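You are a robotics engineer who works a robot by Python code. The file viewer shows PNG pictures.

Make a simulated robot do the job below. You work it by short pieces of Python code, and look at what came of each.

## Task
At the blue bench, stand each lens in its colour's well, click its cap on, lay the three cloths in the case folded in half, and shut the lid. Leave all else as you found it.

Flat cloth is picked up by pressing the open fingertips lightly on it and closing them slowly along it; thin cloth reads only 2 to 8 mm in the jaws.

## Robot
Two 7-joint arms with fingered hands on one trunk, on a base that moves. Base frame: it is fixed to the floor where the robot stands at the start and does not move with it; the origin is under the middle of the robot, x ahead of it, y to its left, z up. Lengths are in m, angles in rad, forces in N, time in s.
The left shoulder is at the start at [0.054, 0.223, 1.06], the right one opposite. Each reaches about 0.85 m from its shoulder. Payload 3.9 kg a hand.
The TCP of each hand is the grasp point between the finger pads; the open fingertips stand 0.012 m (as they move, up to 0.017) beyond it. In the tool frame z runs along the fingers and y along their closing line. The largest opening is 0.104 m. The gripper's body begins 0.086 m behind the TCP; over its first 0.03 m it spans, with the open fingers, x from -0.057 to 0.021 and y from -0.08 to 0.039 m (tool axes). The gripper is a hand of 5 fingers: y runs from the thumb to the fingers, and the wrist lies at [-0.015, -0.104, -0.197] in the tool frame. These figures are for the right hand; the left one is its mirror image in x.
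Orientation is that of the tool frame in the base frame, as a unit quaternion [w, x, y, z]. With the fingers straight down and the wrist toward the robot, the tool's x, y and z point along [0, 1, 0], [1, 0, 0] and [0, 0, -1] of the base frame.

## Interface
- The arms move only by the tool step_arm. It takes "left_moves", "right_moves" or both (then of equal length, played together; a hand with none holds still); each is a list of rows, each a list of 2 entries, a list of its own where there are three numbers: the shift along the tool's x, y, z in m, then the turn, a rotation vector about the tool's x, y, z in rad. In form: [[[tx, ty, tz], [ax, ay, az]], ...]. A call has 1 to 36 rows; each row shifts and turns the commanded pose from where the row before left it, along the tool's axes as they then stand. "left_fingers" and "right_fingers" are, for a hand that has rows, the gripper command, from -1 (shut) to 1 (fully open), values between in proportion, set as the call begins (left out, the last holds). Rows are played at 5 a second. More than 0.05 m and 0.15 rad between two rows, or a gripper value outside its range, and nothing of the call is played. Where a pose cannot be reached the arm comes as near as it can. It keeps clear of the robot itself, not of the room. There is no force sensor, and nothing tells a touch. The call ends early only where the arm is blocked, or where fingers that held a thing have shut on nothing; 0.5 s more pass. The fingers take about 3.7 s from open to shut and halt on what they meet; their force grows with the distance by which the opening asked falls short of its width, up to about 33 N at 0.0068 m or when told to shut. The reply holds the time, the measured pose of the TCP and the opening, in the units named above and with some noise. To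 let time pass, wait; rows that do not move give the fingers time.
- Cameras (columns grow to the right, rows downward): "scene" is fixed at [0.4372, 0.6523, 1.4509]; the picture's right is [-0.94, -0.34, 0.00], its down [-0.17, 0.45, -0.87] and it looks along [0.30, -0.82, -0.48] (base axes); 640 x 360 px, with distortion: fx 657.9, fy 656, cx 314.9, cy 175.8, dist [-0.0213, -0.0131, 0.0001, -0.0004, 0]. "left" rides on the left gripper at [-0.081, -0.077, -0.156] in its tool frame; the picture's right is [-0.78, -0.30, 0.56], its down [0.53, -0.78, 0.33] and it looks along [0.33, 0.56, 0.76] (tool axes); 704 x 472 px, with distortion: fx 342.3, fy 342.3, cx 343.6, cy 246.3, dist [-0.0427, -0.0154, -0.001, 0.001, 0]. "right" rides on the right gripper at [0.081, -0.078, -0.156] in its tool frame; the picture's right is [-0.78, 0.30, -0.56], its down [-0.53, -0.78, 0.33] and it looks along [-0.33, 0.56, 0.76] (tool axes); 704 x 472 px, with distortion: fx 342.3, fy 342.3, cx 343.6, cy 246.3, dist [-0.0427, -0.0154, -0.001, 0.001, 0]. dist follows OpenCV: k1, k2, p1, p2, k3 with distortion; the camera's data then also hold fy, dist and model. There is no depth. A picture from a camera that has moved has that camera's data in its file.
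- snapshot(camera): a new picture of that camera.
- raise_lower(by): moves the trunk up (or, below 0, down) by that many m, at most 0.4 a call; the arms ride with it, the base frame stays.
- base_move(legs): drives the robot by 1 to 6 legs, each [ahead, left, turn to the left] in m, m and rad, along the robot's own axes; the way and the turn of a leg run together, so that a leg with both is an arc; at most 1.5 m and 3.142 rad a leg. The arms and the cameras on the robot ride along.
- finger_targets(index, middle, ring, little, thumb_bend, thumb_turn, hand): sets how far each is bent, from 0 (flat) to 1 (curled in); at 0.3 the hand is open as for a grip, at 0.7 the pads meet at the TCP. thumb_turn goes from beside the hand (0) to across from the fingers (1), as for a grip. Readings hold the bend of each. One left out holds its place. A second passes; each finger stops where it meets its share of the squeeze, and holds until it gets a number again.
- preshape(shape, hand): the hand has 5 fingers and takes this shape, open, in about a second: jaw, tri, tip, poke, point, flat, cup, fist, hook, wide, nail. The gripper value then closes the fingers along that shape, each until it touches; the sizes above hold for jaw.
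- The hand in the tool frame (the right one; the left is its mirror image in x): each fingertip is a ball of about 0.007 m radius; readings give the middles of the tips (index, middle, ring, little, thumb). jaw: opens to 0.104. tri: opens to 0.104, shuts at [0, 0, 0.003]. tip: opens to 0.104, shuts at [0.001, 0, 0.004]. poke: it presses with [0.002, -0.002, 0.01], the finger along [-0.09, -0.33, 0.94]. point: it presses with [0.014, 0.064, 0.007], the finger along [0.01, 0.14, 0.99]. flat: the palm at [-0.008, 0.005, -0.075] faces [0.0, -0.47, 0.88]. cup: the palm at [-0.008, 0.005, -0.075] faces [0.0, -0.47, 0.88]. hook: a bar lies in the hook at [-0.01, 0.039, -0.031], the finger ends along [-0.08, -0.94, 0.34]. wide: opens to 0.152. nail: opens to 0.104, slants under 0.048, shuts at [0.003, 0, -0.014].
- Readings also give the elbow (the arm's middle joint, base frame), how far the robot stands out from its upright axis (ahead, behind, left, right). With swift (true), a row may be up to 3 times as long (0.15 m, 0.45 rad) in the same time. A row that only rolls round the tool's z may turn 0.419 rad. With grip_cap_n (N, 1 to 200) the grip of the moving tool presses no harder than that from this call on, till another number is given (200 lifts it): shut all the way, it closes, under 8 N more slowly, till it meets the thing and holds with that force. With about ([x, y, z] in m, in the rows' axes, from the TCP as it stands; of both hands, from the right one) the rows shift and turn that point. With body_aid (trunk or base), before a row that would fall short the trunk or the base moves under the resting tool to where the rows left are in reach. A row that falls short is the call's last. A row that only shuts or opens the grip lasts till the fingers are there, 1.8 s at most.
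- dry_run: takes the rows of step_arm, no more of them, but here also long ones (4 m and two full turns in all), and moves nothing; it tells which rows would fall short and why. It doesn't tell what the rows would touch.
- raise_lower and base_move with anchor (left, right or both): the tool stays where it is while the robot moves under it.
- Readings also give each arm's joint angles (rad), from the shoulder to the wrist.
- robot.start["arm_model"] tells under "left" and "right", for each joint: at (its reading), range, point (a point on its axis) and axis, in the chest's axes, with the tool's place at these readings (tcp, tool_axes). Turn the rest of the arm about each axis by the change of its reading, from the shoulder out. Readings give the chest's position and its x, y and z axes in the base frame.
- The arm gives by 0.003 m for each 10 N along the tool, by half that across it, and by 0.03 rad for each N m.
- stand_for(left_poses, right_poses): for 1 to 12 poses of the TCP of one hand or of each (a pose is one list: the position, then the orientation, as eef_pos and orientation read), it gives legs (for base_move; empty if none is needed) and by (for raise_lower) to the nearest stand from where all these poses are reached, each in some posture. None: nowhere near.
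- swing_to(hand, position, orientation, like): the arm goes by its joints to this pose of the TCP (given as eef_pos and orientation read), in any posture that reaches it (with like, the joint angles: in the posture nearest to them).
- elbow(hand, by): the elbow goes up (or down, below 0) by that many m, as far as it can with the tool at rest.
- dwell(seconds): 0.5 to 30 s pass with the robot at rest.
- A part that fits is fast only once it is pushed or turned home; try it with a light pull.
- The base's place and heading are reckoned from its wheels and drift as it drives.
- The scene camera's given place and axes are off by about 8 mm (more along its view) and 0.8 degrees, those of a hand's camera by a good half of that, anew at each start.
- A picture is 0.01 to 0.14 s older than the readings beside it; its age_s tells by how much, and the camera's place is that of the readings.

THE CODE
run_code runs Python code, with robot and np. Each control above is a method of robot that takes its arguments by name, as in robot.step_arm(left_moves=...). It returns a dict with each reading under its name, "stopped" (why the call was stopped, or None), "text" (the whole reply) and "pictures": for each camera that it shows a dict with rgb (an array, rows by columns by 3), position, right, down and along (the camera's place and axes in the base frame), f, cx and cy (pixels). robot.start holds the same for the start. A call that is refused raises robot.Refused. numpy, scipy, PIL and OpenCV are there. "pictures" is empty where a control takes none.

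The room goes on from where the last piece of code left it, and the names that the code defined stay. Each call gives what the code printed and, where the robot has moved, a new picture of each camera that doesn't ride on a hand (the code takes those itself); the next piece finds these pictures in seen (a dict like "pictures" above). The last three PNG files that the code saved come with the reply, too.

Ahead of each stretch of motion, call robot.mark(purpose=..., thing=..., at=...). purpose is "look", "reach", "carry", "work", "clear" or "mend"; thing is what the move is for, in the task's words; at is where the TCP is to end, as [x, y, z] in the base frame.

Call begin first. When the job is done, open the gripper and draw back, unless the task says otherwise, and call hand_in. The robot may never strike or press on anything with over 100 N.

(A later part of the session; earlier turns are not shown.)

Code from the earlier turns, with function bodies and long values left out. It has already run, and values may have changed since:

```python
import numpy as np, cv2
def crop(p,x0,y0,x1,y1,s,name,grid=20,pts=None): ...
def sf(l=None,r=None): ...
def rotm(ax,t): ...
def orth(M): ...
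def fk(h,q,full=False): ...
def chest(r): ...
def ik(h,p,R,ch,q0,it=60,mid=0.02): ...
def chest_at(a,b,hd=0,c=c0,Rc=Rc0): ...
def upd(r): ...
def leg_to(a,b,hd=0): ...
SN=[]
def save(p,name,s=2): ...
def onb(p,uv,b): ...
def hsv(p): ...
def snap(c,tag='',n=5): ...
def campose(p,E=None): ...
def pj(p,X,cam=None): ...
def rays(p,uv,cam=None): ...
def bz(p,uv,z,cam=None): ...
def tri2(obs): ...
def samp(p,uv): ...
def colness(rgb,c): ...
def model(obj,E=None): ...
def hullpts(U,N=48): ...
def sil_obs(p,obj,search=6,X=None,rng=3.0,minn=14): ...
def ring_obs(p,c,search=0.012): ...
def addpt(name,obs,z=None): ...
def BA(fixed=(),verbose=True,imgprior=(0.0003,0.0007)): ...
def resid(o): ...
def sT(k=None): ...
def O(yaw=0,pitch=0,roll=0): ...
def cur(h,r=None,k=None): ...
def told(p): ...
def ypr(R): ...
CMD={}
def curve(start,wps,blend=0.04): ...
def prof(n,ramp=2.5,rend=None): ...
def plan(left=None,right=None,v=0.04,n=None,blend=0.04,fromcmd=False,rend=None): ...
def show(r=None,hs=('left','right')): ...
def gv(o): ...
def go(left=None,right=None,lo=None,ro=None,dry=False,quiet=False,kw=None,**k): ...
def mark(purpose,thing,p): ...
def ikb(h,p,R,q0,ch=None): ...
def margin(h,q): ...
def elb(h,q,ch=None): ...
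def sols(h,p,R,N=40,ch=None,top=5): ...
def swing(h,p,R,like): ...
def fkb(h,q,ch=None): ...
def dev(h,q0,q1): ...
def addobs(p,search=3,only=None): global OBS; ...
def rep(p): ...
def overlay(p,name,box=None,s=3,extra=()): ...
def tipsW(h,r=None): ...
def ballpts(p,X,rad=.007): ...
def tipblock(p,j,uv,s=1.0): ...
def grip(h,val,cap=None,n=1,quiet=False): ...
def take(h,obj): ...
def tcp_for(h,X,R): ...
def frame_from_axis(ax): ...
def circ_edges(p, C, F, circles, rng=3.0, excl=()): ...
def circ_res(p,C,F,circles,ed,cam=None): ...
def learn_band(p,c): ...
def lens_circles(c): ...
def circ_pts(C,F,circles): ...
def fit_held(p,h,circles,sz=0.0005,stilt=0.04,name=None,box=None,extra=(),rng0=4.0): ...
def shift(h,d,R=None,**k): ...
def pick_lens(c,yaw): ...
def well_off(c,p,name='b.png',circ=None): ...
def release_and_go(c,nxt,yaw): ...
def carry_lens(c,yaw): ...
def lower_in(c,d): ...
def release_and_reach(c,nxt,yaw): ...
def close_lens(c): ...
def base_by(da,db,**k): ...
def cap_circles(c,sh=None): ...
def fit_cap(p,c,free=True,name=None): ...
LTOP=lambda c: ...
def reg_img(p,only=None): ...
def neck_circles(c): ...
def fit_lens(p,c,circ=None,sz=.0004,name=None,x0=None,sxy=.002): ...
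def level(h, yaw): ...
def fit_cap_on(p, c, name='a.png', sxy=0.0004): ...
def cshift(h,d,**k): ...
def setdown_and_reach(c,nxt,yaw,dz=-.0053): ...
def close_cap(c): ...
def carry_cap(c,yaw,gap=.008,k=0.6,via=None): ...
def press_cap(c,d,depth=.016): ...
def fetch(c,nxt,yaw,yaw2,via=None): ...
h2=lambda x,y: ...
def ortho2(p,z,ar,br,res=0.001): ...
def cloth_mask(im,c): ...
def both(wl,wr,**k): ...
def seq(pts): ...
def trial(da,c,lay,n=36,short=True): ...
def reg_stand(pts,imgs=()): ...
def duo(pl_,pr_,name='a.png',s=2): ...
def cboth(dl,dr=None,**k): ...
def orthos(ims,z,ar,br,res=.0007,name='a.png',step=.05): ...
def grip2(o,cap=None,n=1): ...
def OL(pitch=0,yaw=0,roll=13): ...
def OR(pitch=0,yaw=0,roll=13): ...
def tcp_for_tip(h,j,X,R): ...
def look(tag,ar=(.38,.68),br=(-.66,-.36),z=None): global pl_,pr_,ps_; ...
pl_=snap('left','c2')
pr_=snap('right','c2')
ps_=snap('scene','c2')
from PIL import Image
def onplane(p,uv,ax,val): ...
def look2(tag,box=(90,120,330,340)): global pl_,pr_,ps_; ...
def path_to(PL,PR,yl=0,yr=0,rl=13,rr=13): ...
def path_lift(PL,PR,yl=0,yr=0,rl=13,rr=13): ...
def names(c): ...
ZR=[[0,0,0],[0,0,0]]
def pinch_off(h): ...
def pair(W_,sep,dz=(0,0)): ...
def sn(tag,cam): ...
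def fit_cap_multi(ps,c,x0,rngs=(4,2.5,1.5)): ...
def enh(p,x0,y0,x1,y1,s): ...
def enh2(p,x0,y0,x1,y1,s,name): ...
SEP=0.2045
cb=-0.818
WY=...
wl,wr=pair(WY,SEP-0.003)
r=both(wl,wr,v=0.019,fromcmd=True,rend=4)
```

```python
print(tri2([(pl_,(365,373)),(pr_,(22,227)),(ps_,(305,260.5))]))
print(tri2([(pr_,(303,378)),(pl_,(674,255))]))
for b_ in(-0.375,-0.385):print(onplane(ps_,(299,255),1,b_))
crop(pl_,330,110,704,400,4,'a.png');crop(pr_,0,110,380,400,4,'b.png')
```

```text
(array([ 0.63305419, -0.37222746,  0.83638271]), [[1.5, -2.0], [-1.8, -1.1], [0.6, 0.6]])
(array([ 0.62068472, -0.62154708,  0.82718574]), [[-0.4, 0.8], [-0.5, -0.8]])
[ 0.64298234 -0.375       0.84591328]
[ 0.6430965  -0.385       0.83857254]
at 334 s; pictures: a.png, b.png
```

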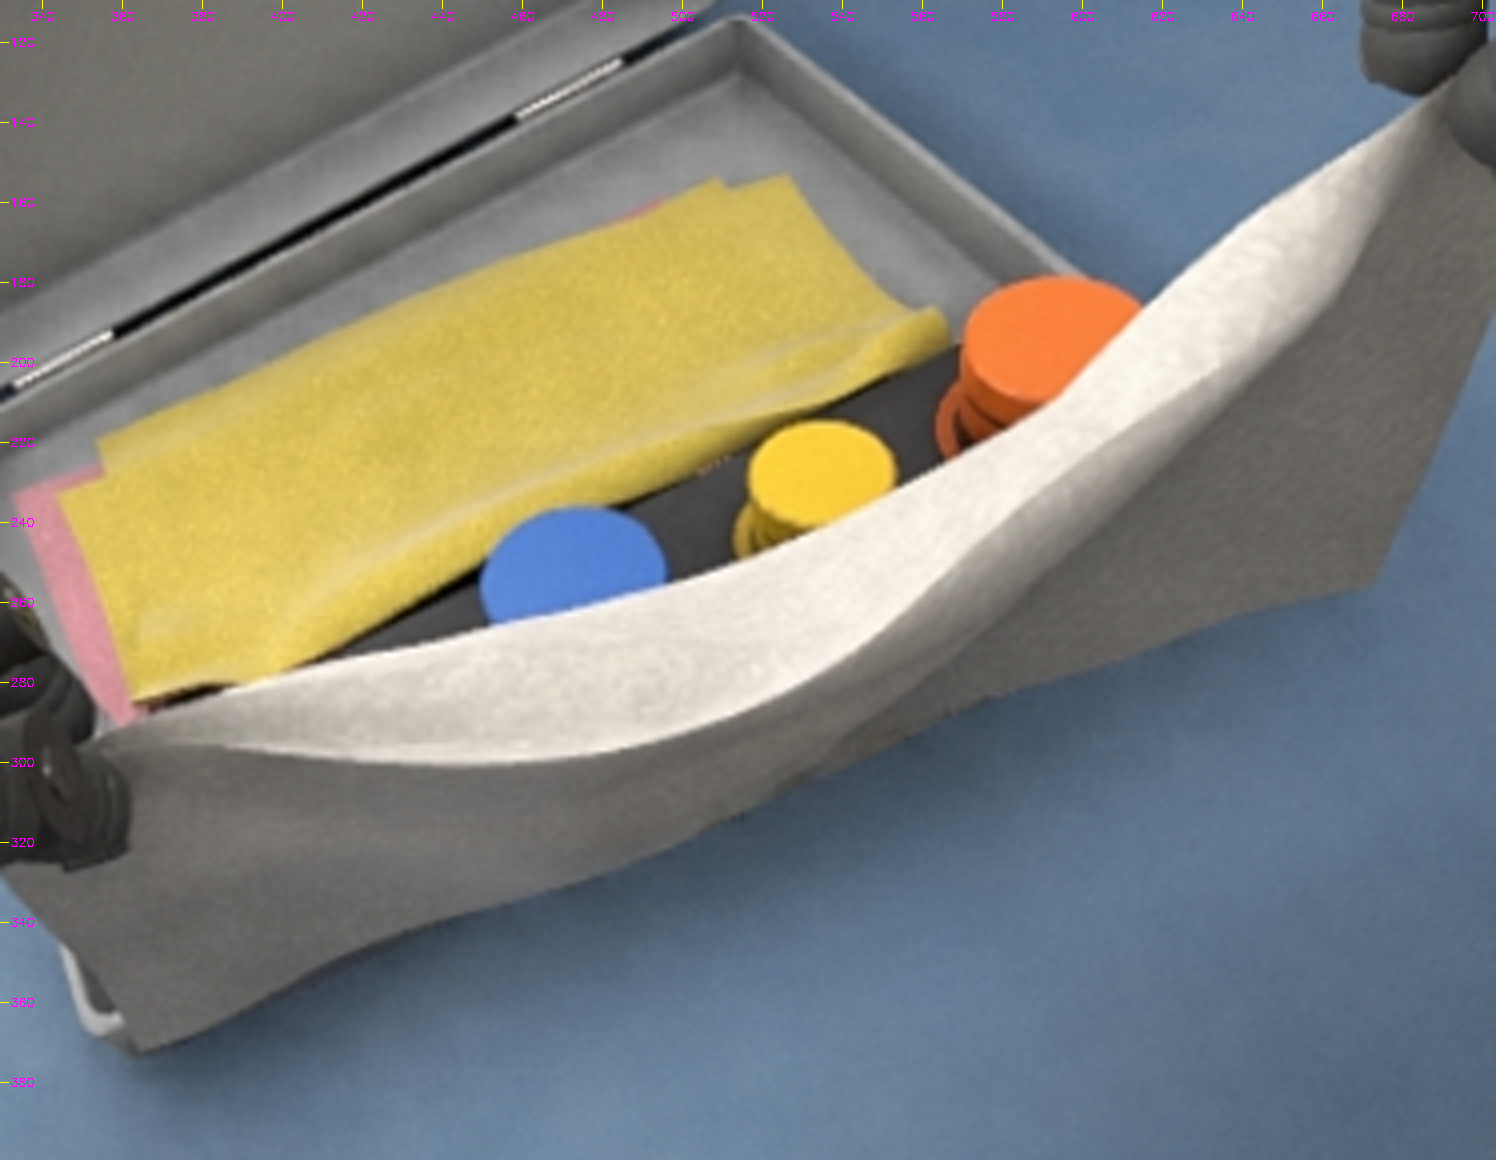

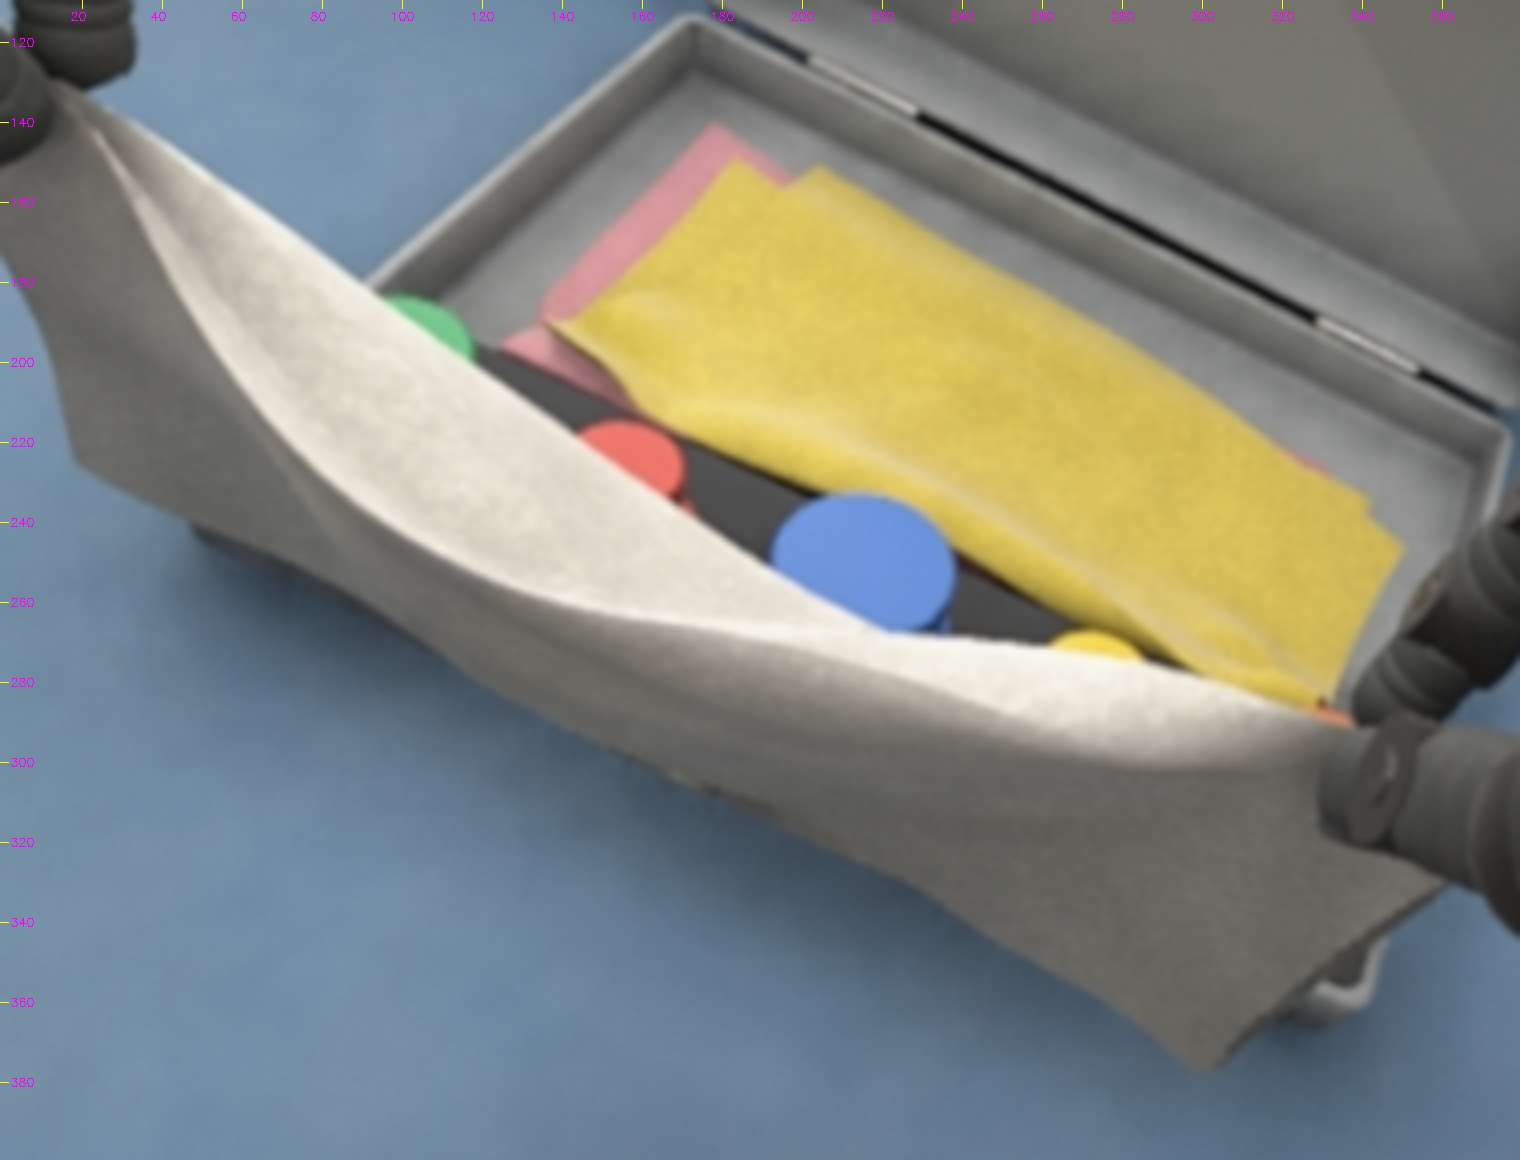

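```python
cbb=-0.505
WA=[((0.70,cbb,0.968),13),((0.78,cbb,0.965),20),((0.853,cbb,0.945),28),((0.876,cbb,0.903),30)]
wl,wr=pair(WA,SEP+0.001,dz=(-0.003,0.002))
mark('carry','white cloth',(0.768,-0.607,0.785))
r=both(wl,wr,v=0.022,fromcmd=True,rend=5)
look2('we',(100,150,260,330))
```

```text
left t 337.7 pos [ 872.5 -401.4  895.9] ypr [ -0.07  29.85 -12.89] open 0.0 err [ 0.5  0.  -1.5] q [1.538, 0.543, -1.436, 1.405, 0.421, -0.756, 1.326] elbow [ 0.47 -0.13  1.01]
    tips [[-0.7, 12.2, 4.6], [8.8, -2.0, -57.7], [25.6, -4.5, -65.0], [36.8, -5.3, -71.0], [-0.5, -2.1, 3.8]] [0.65, 1.0, 1.0, 1.0, 0.32, 1.0]
right t 337.7 pos [ 867.7 -607.7  899.4] ypr [ 0.15 29.91 12.87] open 0.0027 err [ 0.2  0.2 -0.7] q [1.484, 0.541, -1.337, 1.417, 0.433, -0.773, 1.229] elbow [ 0.46 -0.88  1.  ]
    tips [[-0.3, 16.7, 3.9], [-8.0, -2.4, -57.1], [-24.9, -4.6, -64.5], [-37.1, -4.6, -70.5], [0.5, 2.9, 1.7]] [0.62, 1.0, 1.0, 1.0, 0.7, 1.0]
at 338 s; pictures: scene, b.png, a.png
```

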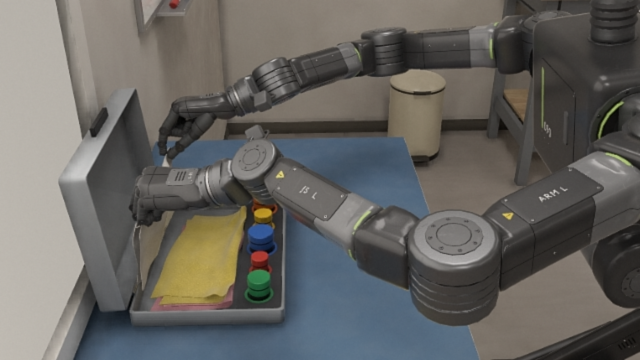

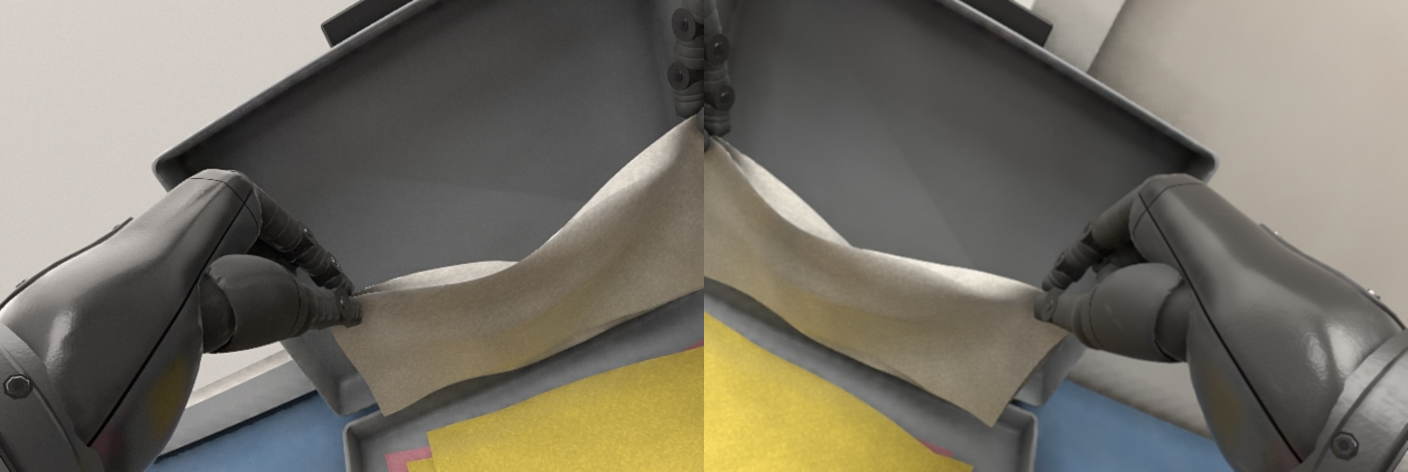

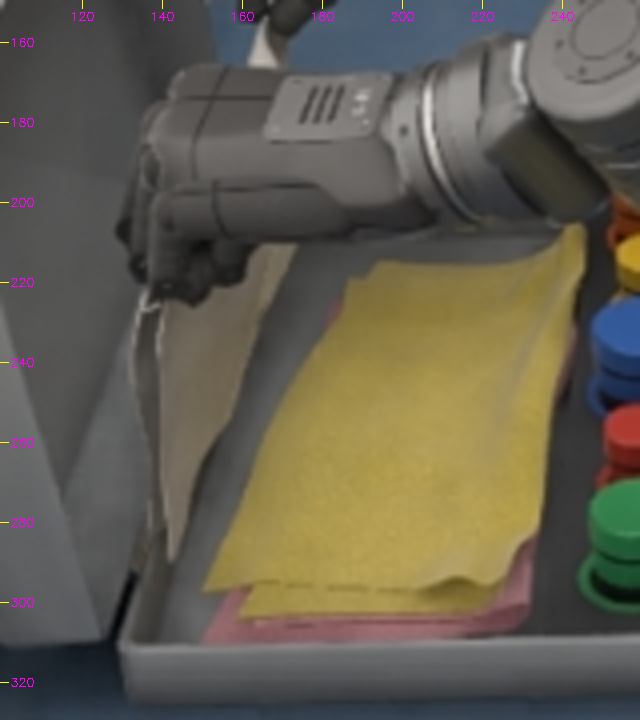

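```python
print(tri2([(pl_,(385,416)),(ps_,(142,289.5))]));print(onplane(ps_,(139.5,283),1,-0.38))
for a_ in(0.875,0.88,0.885,0.89):print(a_,onplane(pr_,(289,427),0,a_).round(4),onplane(pl_,(520,367),0,a_).round(4),onplane(pl_,(600,335),0,a_).round(4))
crop(pl_,340,250,704,440,4,'a.png');crop(pr_,0,240,380,440,4,'b.png')
```

```text
(array([ 0.88748861, -0.37687222,  0.78048694]), [[-0.5, -2.7], [1.0, 0.6]])
[ 0.89204687 -0.38        0.79219981]
0.875 [ 0.875  -0.626   0.7783] [ 0.875  -0.4774  0.7879] [ 0.875  -0.5322  0.785 ]
0.88 [ 0.88  -0.628  0.771] [ 0.88   -0.4784  0.781 ] [ 0.88  -0.535  0.778]
0.885 [ 0.885  -0.6299  0.7637] [ 0.885  -0.4795  0.774 ] [ 0.885  -0.5378  0.7709]
0.89 [ 0.89   -0.6319  0.7563] [ 0.89   -0.4805  0.7671] [ 0.89   -0.5407  0.7639]
at 338 s; pictures: a.png, b.png
```

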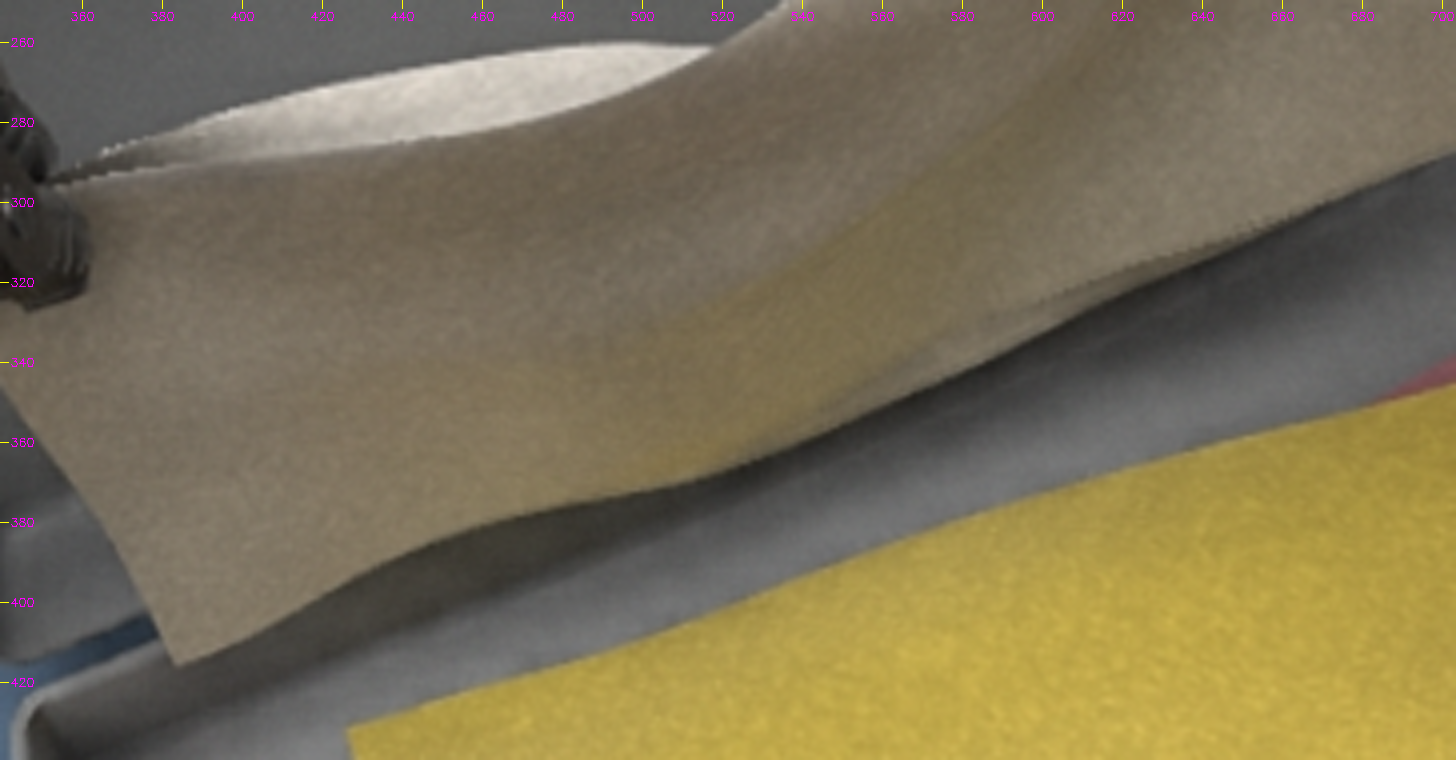

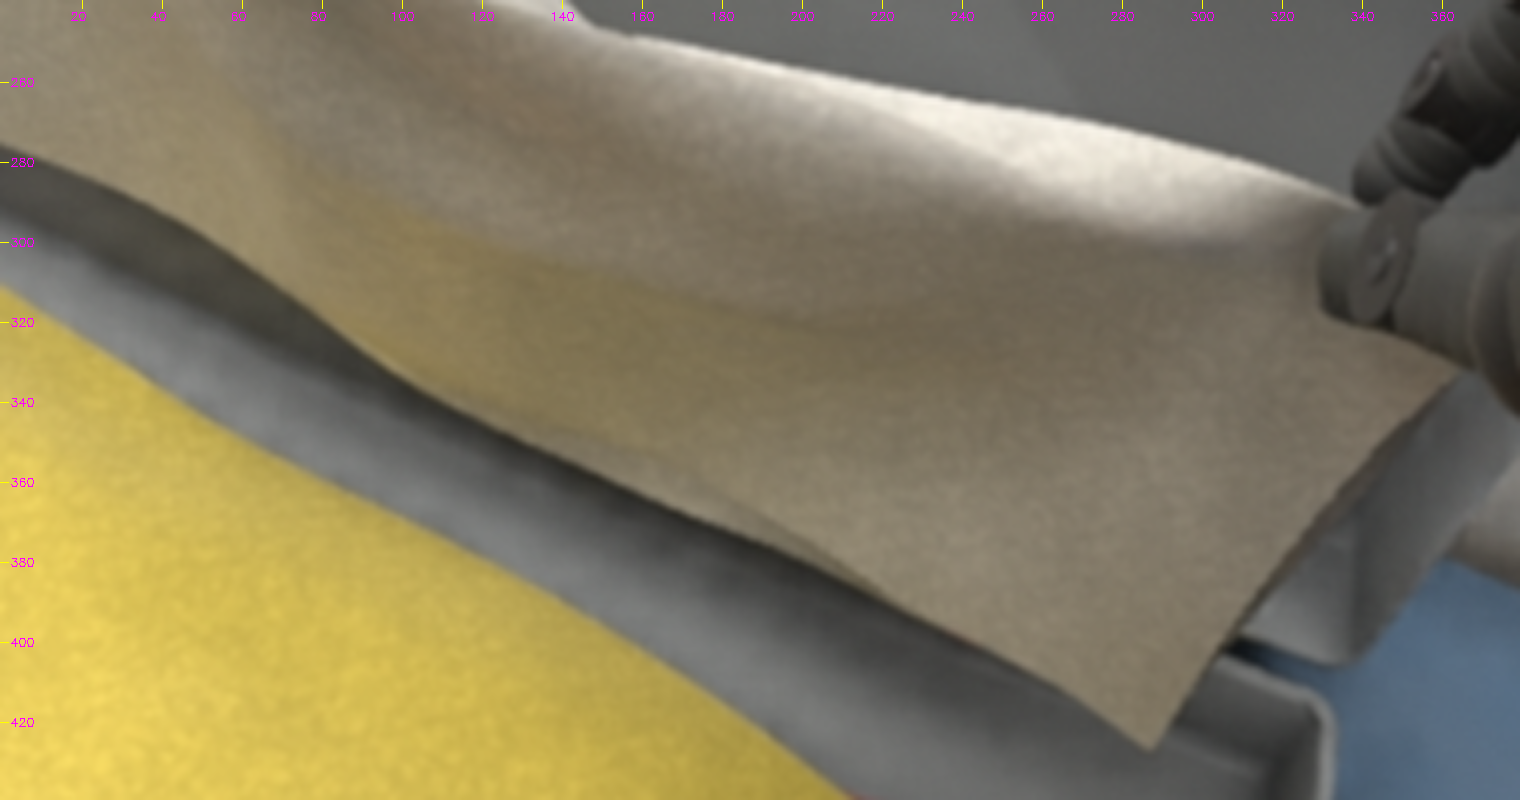

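```python
WB=[((0.875,cbb,0.886),30),((0.869,cbb,0.868),30),((0.853,cbb,0.845),27),((0.827,cbb,0.820),22),((0.801,cbb,0.798),15),((0.780,cbb,0.785),8)]
wl,wr=pair(WB,SEP+0.001)
for i,k in enumerate([1,1,.9,.6,.3,0]):
    wl[i]=(wl[i][0]+[-0.001*k,0,-0.008*k],wl[i][1]);wr[i]=(wr[i][0]+[0.003*k,0,0.002*k],wr[i][1])
r=both(wl,wr,v=0.011,fromcmd=True,blend=0.01,rend=4)
look2('wf',(110,150,300,330))
orthos([pl_,pr_,ps_],0.757,(0.73,0.91),(-0.67,-0.33),0.00065,'c.png')
```

```text
left t 342.3 pos [ 775.9 -402.2  783.1] ypr [  0.07   7.92 -13.01] open 0.0 err [ 0.9 -0.5 -1.1] q [1.468, 0.611, -1.52, 1.564, 0.71, -0.915, 1.288] elbow [ 0.46 -0.11  0.99]
    tips [[-0.9, 11.6, 4.5], [8.8, -2.0, -57.7], [25.6, -4.5, -65.0], [36.8, -5.3, -71.0], [-0.5, -2.1, 3.8]] [0.65, 1.0, 1.0, 1.0, 0.32, 1.0]
right t 342.3 pos [ 770.2 -608.2  782.8] ypr [-0.16  7.9  12.94] open 0.0027 err [-0.1 -0.3 -0.8] q [1.393, 0.618, -1.414, 1.58, 0.693, -0.946, 1.211] elbow [ 0.44 -0.9   0.97]
    tips [[-0.3, 16.7, 3.9], [-8.0, -2.4, -57.1], [-24.9, -4.6, -64.5], [-37.1, -4.6, -70.5], [0.5, 2.9, 1.7]] [0.62, 1.0, 1.0, 1.0, 0.7, 1.0]
at 342 s; pictures: scene, b.png, a.png, c.png
```

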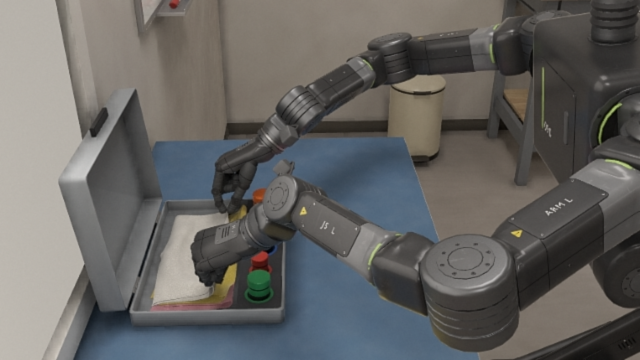

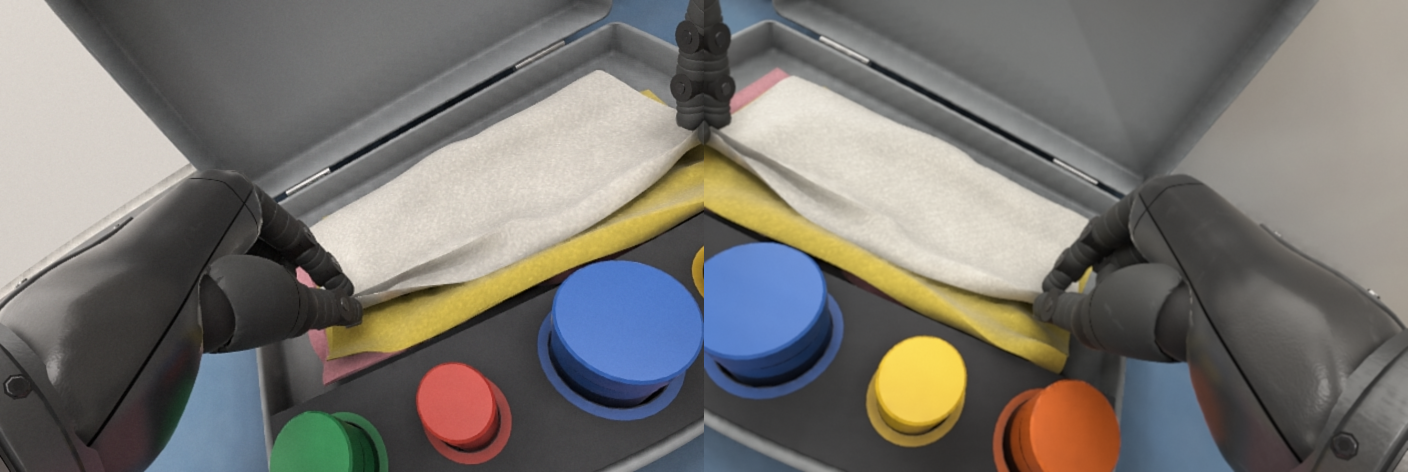

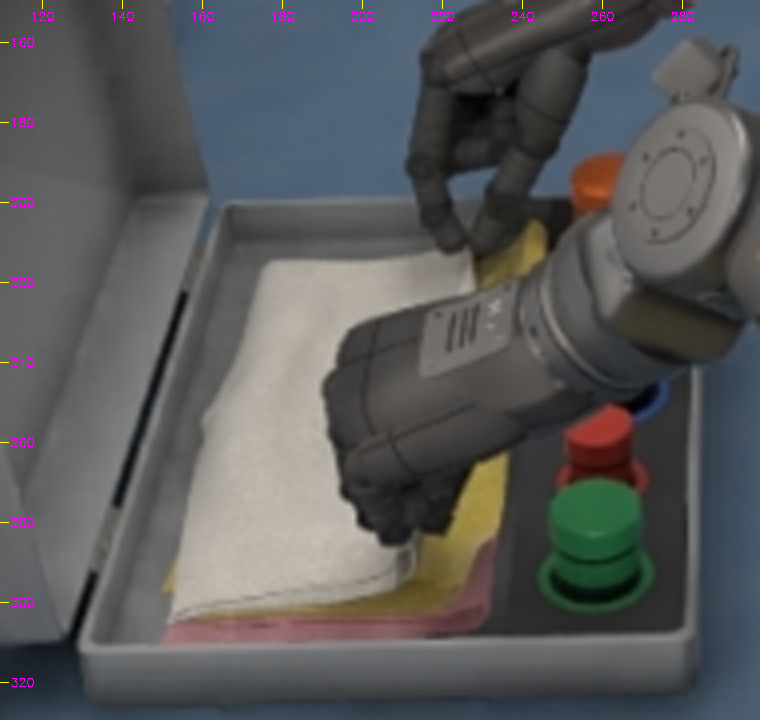

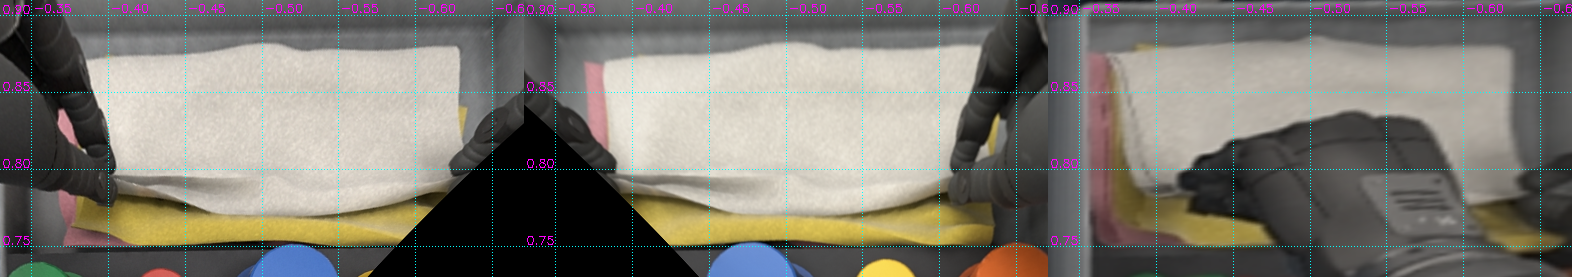

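```python
l0,r0=CMD['left'][0],CMD['right'][0]
mark('clear','white cloth',(0.785,-0.607,0.86))
r=both([(l0+[0.003,0,0.001],OL(5))],[(r0+[0.007,0,0.001],OR(5))],n=3,fromcmd=True,lo=0.018,ro=0.018)
l0,r0=CMD['left'][0],CMD['right'][0]
r=both([(l0+[0.002,0,0.03],OL(4)),((0.782,-0.402,0.86),OL(3))],[(r0+[0.003,0,0.03],OR(4)),((0.782,-0.607,0.86),OR(3))],v=0.025,fromcmd=not r['stopped'])
look2('wg',(110,150,300,330))
orthos([pl_,pr_,ps_],0.759,(0.73,0.91),(-0.67,-0.33),0.00065,'c.png')
```

```text
left t 343.4 pos [ 778.8 -401.9  784.5] ypr [  0.04   5.1  -12.95] open 0.0201 err [ 0.8 -0.2 -0.7] q [1.487, 0.592, -1.518, 1.517, 0.801, -0.925, 1.227] elbow [ 0.46 -0.11  1.  ]
    tips [[0.3, 16.5, 4.8], [7.8, -3.5, -48.7], [25.0, -6.4, -56.0], [36.6, -8.1, -62.1], [1.0, -17.4, 2.3]] [0.62, 0.94, 0.95, 0.96, 0.62, 1.0]
right t 343.4 pos [ 777.1 -608.4  784.5] ypr [-0.18  5.02 13.05] open 0.0205 err [-0.2 -0.5 -0.1] q [1.419, 0.59, -1.41, 1.513, 0.789, -0.956, 1.145] elbow [ 0.45 -0.89  0.98]
    tips [[1.5, 16.4, 3.9], [-8.8, -2.8, -49.6], [-25.4, -7.6, -55.6], [-36.0, -9.8, -62.1], [-0.2, -17.1, 3.6]] [0.63, 0.95, 0.95, 0.96, 0.62, 1.0]
left t 345.0 pos [ 782.6 -401.9  858.6] ypr [  0.22   3.01 -12.98] open 0.0198 err [ 0.6  0.1 -1.4] q [1.627, 0.59, -1.475, 1.515, 0.993, -1.047, 1.129] elbow [ 0.47 -0.11  1.03]
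    tips [[-0.6, 15.5, 3.9], [7.2, -3.1, -47.7], [24.7, -6.7, -55.1], [36.6, -8.1, -62.1], [1.0, -17.4, 2.3]] [0.62, 0.93, 0.95, 0.96, 0.62, 1.0]
right t 345.0 pos [ 781.7 -606.7  859.5] ypr [ 0.02  2.95 13.  ] open 0.0205 err [-0.3  0.3 -0.5] q [1.56, 0.581, -1.372, 1.504, 0.972, -1.084, 1.058] elbow [ 0.46 -0.89  1.02]
    tips [[1.5, 16.4, 3.9], [-8.9, -3.8, -47.0], [-25.4, -7.6, -55.6], [-36.0, -9.8, -62.1], [-0.2, -17.1, 3.6]] [0.63, 0.93, 0.95, 0.96, 0.62, 1.0]
at 345 s; pictures: scene, b.png, a.png, c.png
```

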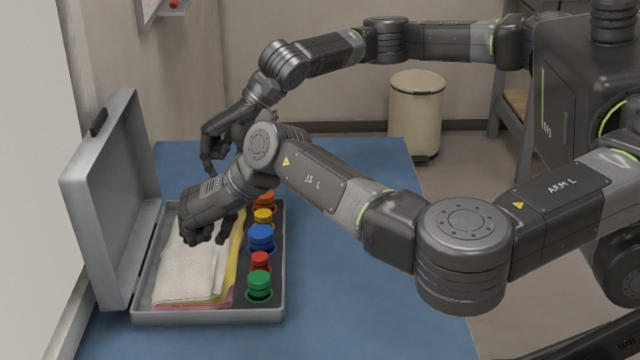

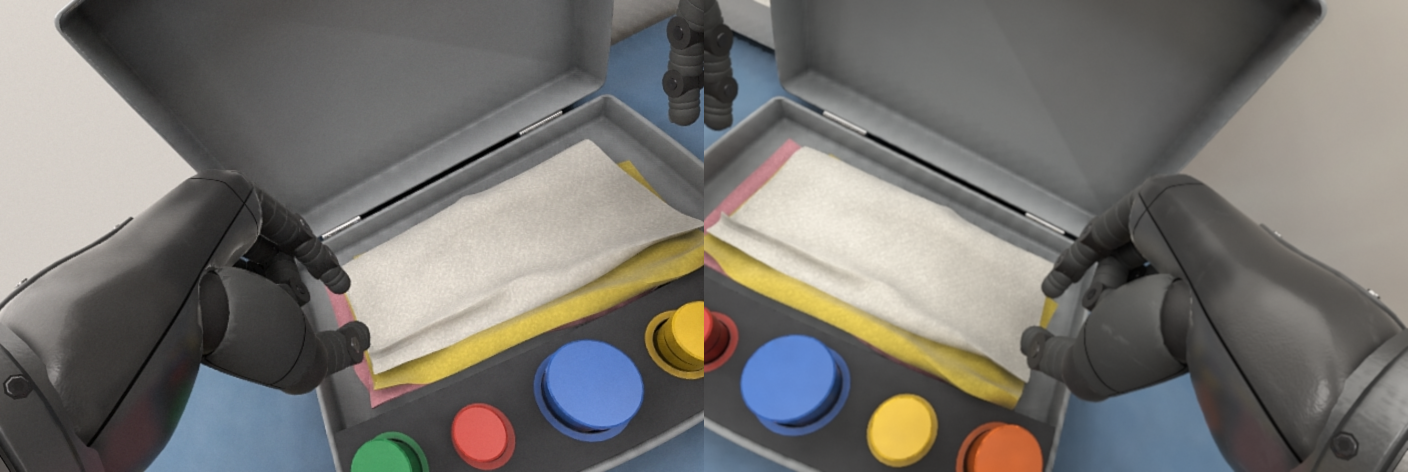

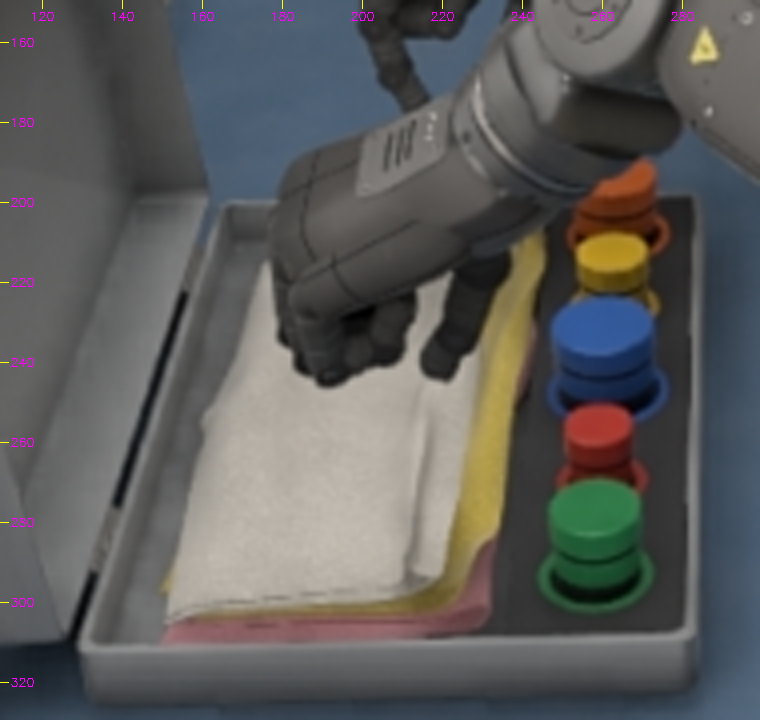

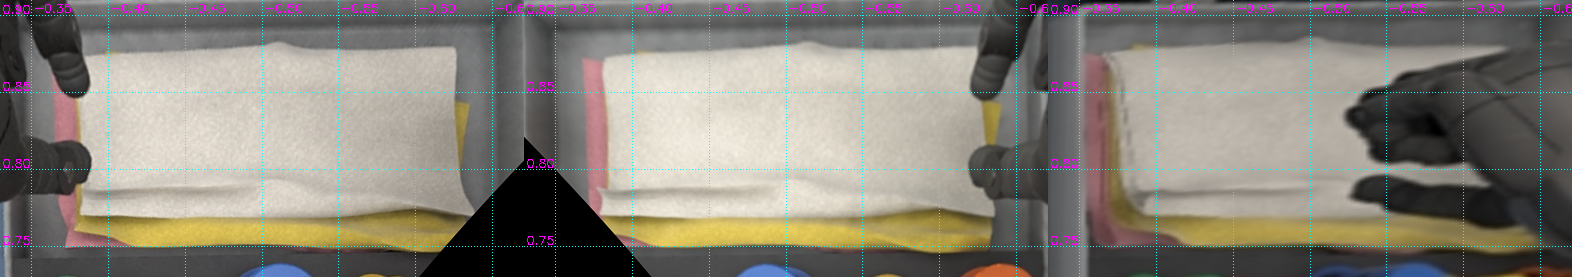

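```python
crop(ps_,50,80,170,200,8,'a.png',grid=10)
crop(sn('we','left'),140,0,460,200,4,'b.png');crop(sn('we','right'),230,0,550,200,4,'c.png')
print([(s['i'],s['tag'],s['cam']) for s in SN[:40]])
```

```text
[(0, 'start', 'scene'), (1, 'start', 'left'), (2, 'start', 'right'), (3, 'stand1', 'scene'), (4, 'stand1', 'left'), (5, 'stand1', 'right'), (6, 'hover_y', 'left'), (7, 'hover_o', 'right'), (8, 'hover_o', 'right'), (9, 'over_o', 'right'), (10, 'at_o', 'right'), (11, 'grip_o', 'right'), (12, 'over_well_o', 'right'), (13, 'in_well_o', 'right'), (14, 'released_o', 'right'), (15, 'over_y', 'left'), (16, 'park', 'right'), (17, 'at_y', 'left'), (18, 'grip_y', 'left'), (19, 'over_well_y', 'left'), (20, 'rim_y', 'left'), (21, 'in_well_y', 'left'), (22, 'released_y', 'left'), (23, 'over_b', 'left'), (24, 'at_b', 'left'), (25, 'grip_b', 'left'), (26, 'over_well_b', 'left'), (27, 'in_well_b', 'left'), (28, 'released_b', 'left'), (29, 'at_r', 'left'), (30, 'grip_r', 'left'), (31, 'over_well_r', 'left'), (32, 'in_well_r', 'left'), (33, 'released_r', 'left'), (34, 'at_g', 'left'), (35, 'grip_g', 'left'), (36, 'over_well_g', 'left'), (37, 'in_well_g', 'left'), (38, 'released_g', 'left'), (39, 'to_caps', 'left')]
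at 345 s; pictures: a.png, b.png, c.png
```

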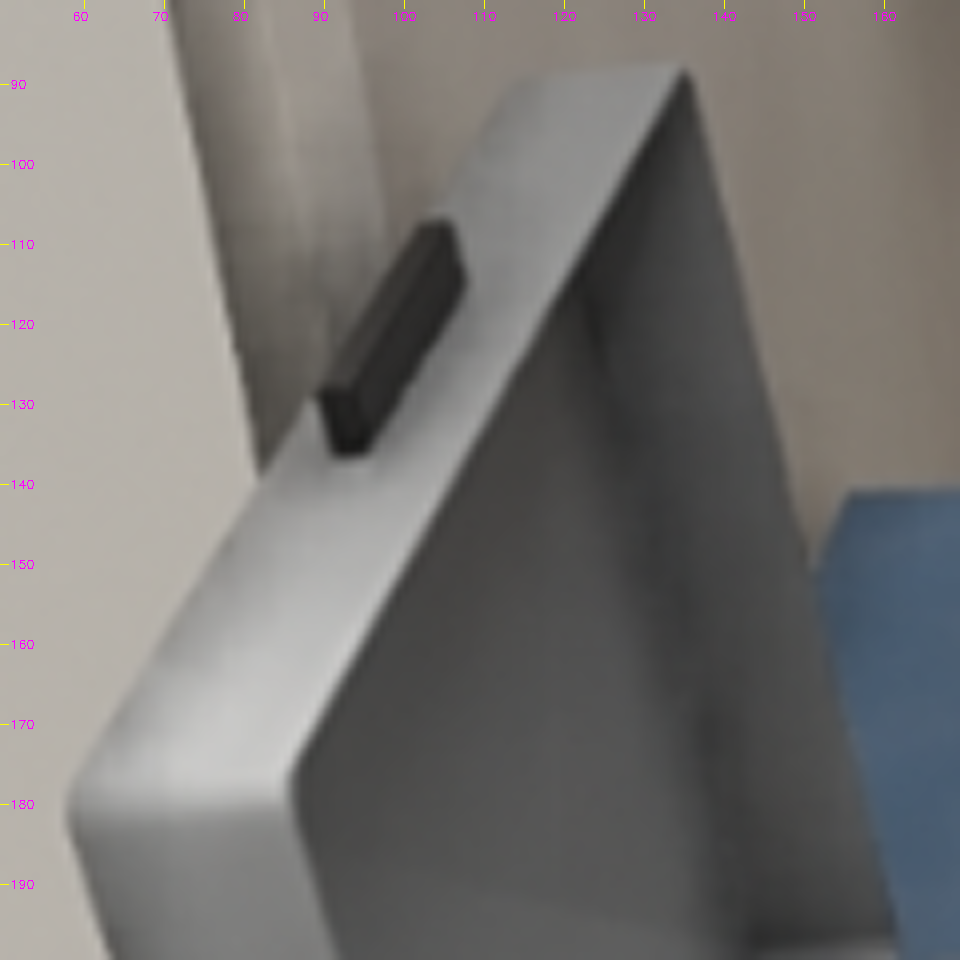

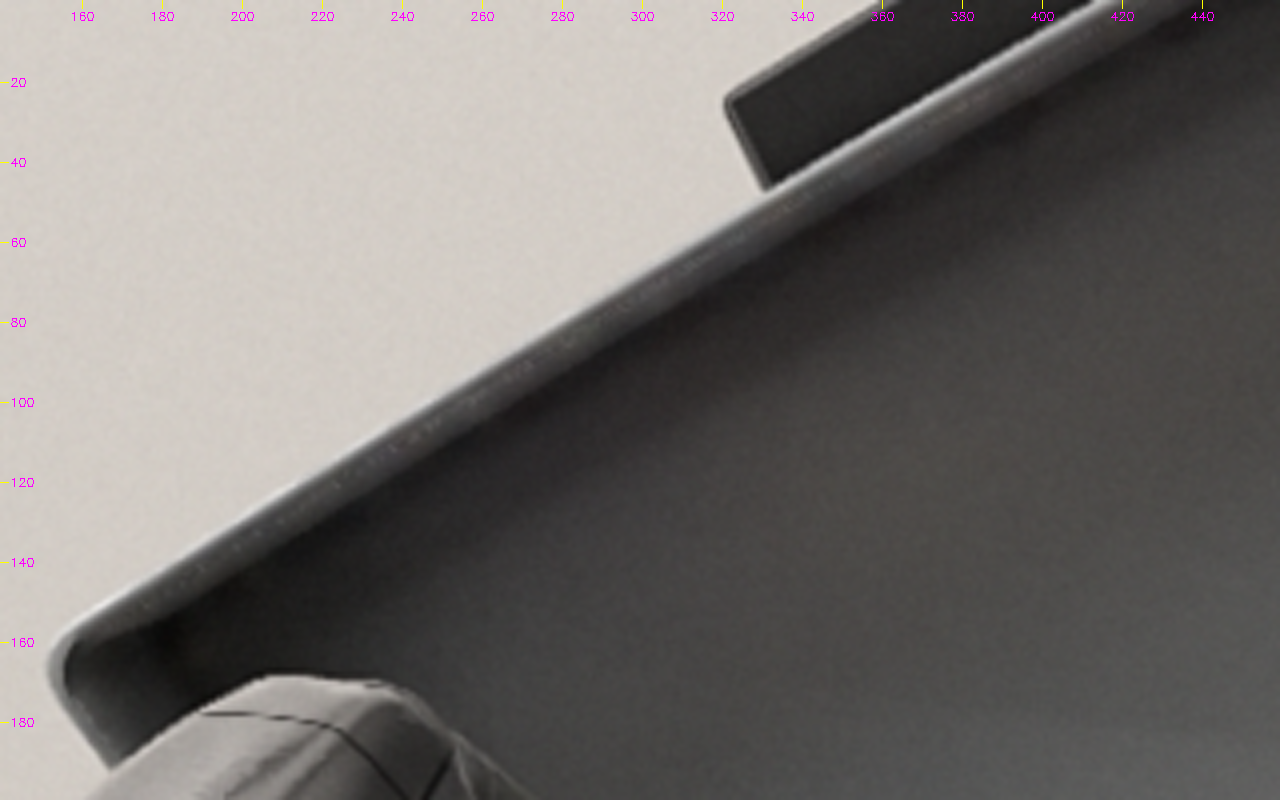

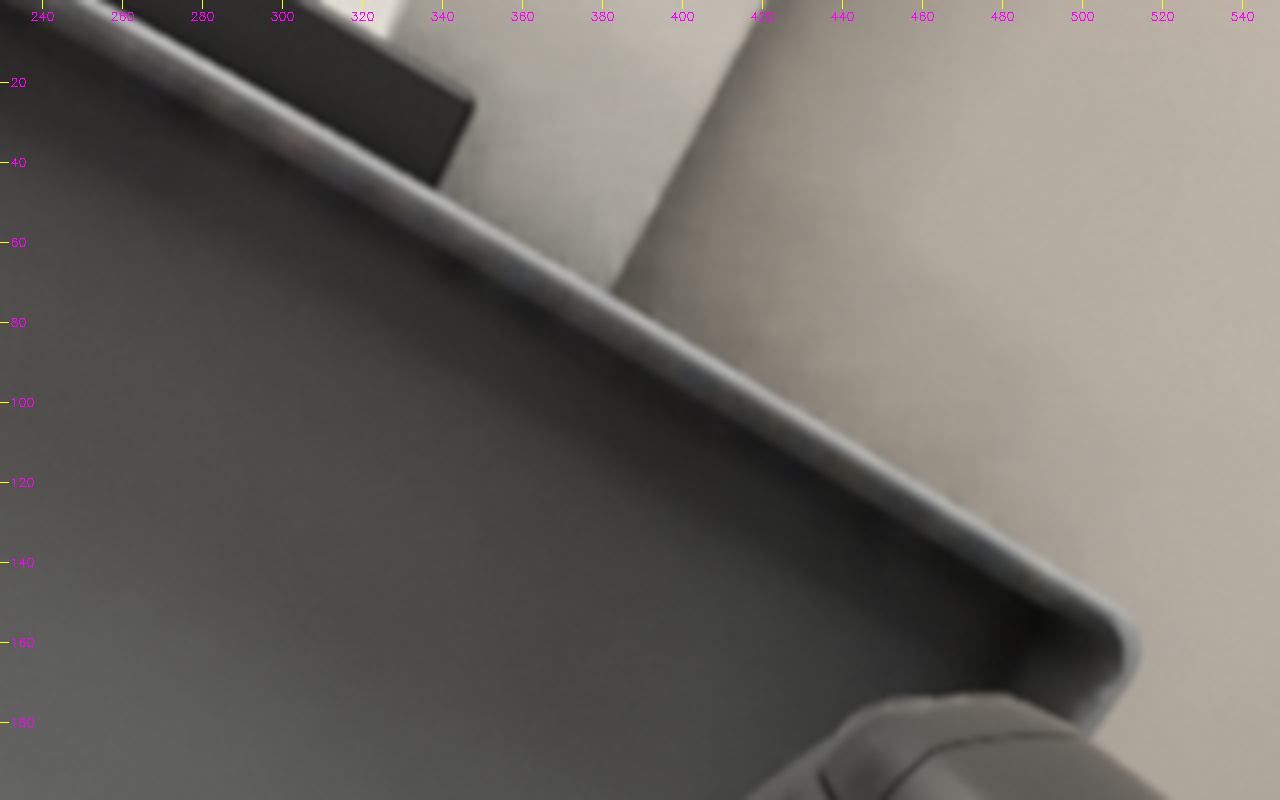

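```python
wl_,wr_=sn('we','left'),sn('we','right')
tl=tri2([(wl_,(321.5,24)),(ps_,(93,128))]);tr_=tri2([(wr_,(348,24)),(ps_,(105.8,107))]);print('tab top front',tl,tr_)
bl_=tl[0][1]
for nm,uv in dict(topback=(89.5,128),topfront=(93,128),botback=(91.3,136.7),botfront=(95,136.7)).items():print(nm,onplane(ps_,uv,1,bl_).round(4))
print('lid L',tri2([(wl_,(153,163)),(ps_,(86,178))]),'lid R',tri2([(wr_,(513,159)),(ps_,(135.5,88))]))
print('back L',onplane(ps_,(58,180),1,-0.339).round(4),'back R',onplane(ps_,(114,89),1,-0.66).round(4))
def vline(obs):
    A_=[];b_=[]
    for p,uv in obs:
        o,d=rays(p,[uv]);d=d[0];n=np.array([-d[1],d[0]]);n/=np.linalg.norm(n);A_.append(n);b_.append(n@o[:2])
    return np.linalg.lstsq(np.array(A_),np.array(b_),rcond=None)[0].round(4)
print('frame/wall',vline([(wr_,(382,72)),(wr_,(420,0)),(ps_,(93.5,82)),(ps_,(98,118))]))
print('frame/glass',vline([(wr_,(326,8)),(ps_,(71.5,82)),(ps_,(82,139))]))
# hinge pins
pl_,pr_=sn('wg','left'),sn('wg','right')
crop(pl_,490,80,640,160,8,'a.png',grid=10);crop(pr_,60,80,210,160,8,'b.png',grid=10)
Image.fromarray(np.hstack([cv2.resize(pl_['rgb'][195:255,300:400],None,fx=8,fy=8,interpolation=cv2.INTER_CUBIC),cv2.resize(pr_['rgb'][195:255,300:400],None,fx=8,fy=8,interpolation=cv2.INTER_CUBIC)])).save('c.png')
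```

```text
tab top front (array([ 0.94814374, -0.46066028,  1.02097628]), [[-0.0, -1.4], [-0.0, 0.5]]) (array([ 0.94882351, -0.53837513,  1.02179293]), [[0.4, -0.4], [0.0, 0.2]])
topback [ 0.9532 -0.4607  1.0218]
topfront [ 0.948  -0.4607  1.0217]
botback [ 0.9529 -0.4607  1.0073]
botfront [ 0.9474 -0.4607  1.0073]
lid L (array([ 0.92660708, -0.33814194,  1.00471655]), [[-0.1, -0.5], [0.0, 0.2]]) lid R (array([ 0.93030034, -0.66049206,  1.0055204 ]), [[0.1, -0.0], [-0.0, 0.0]])
back L [ 0.9651 -0.339   1.0019] back R [ 0.9683 -0.66    1.0043]
frame/wall [ 0.973  -0.5685]
frame/glass [ 0.9878 -0.5161]
at 345 s; pictures: a.png, b.png, c.png
```

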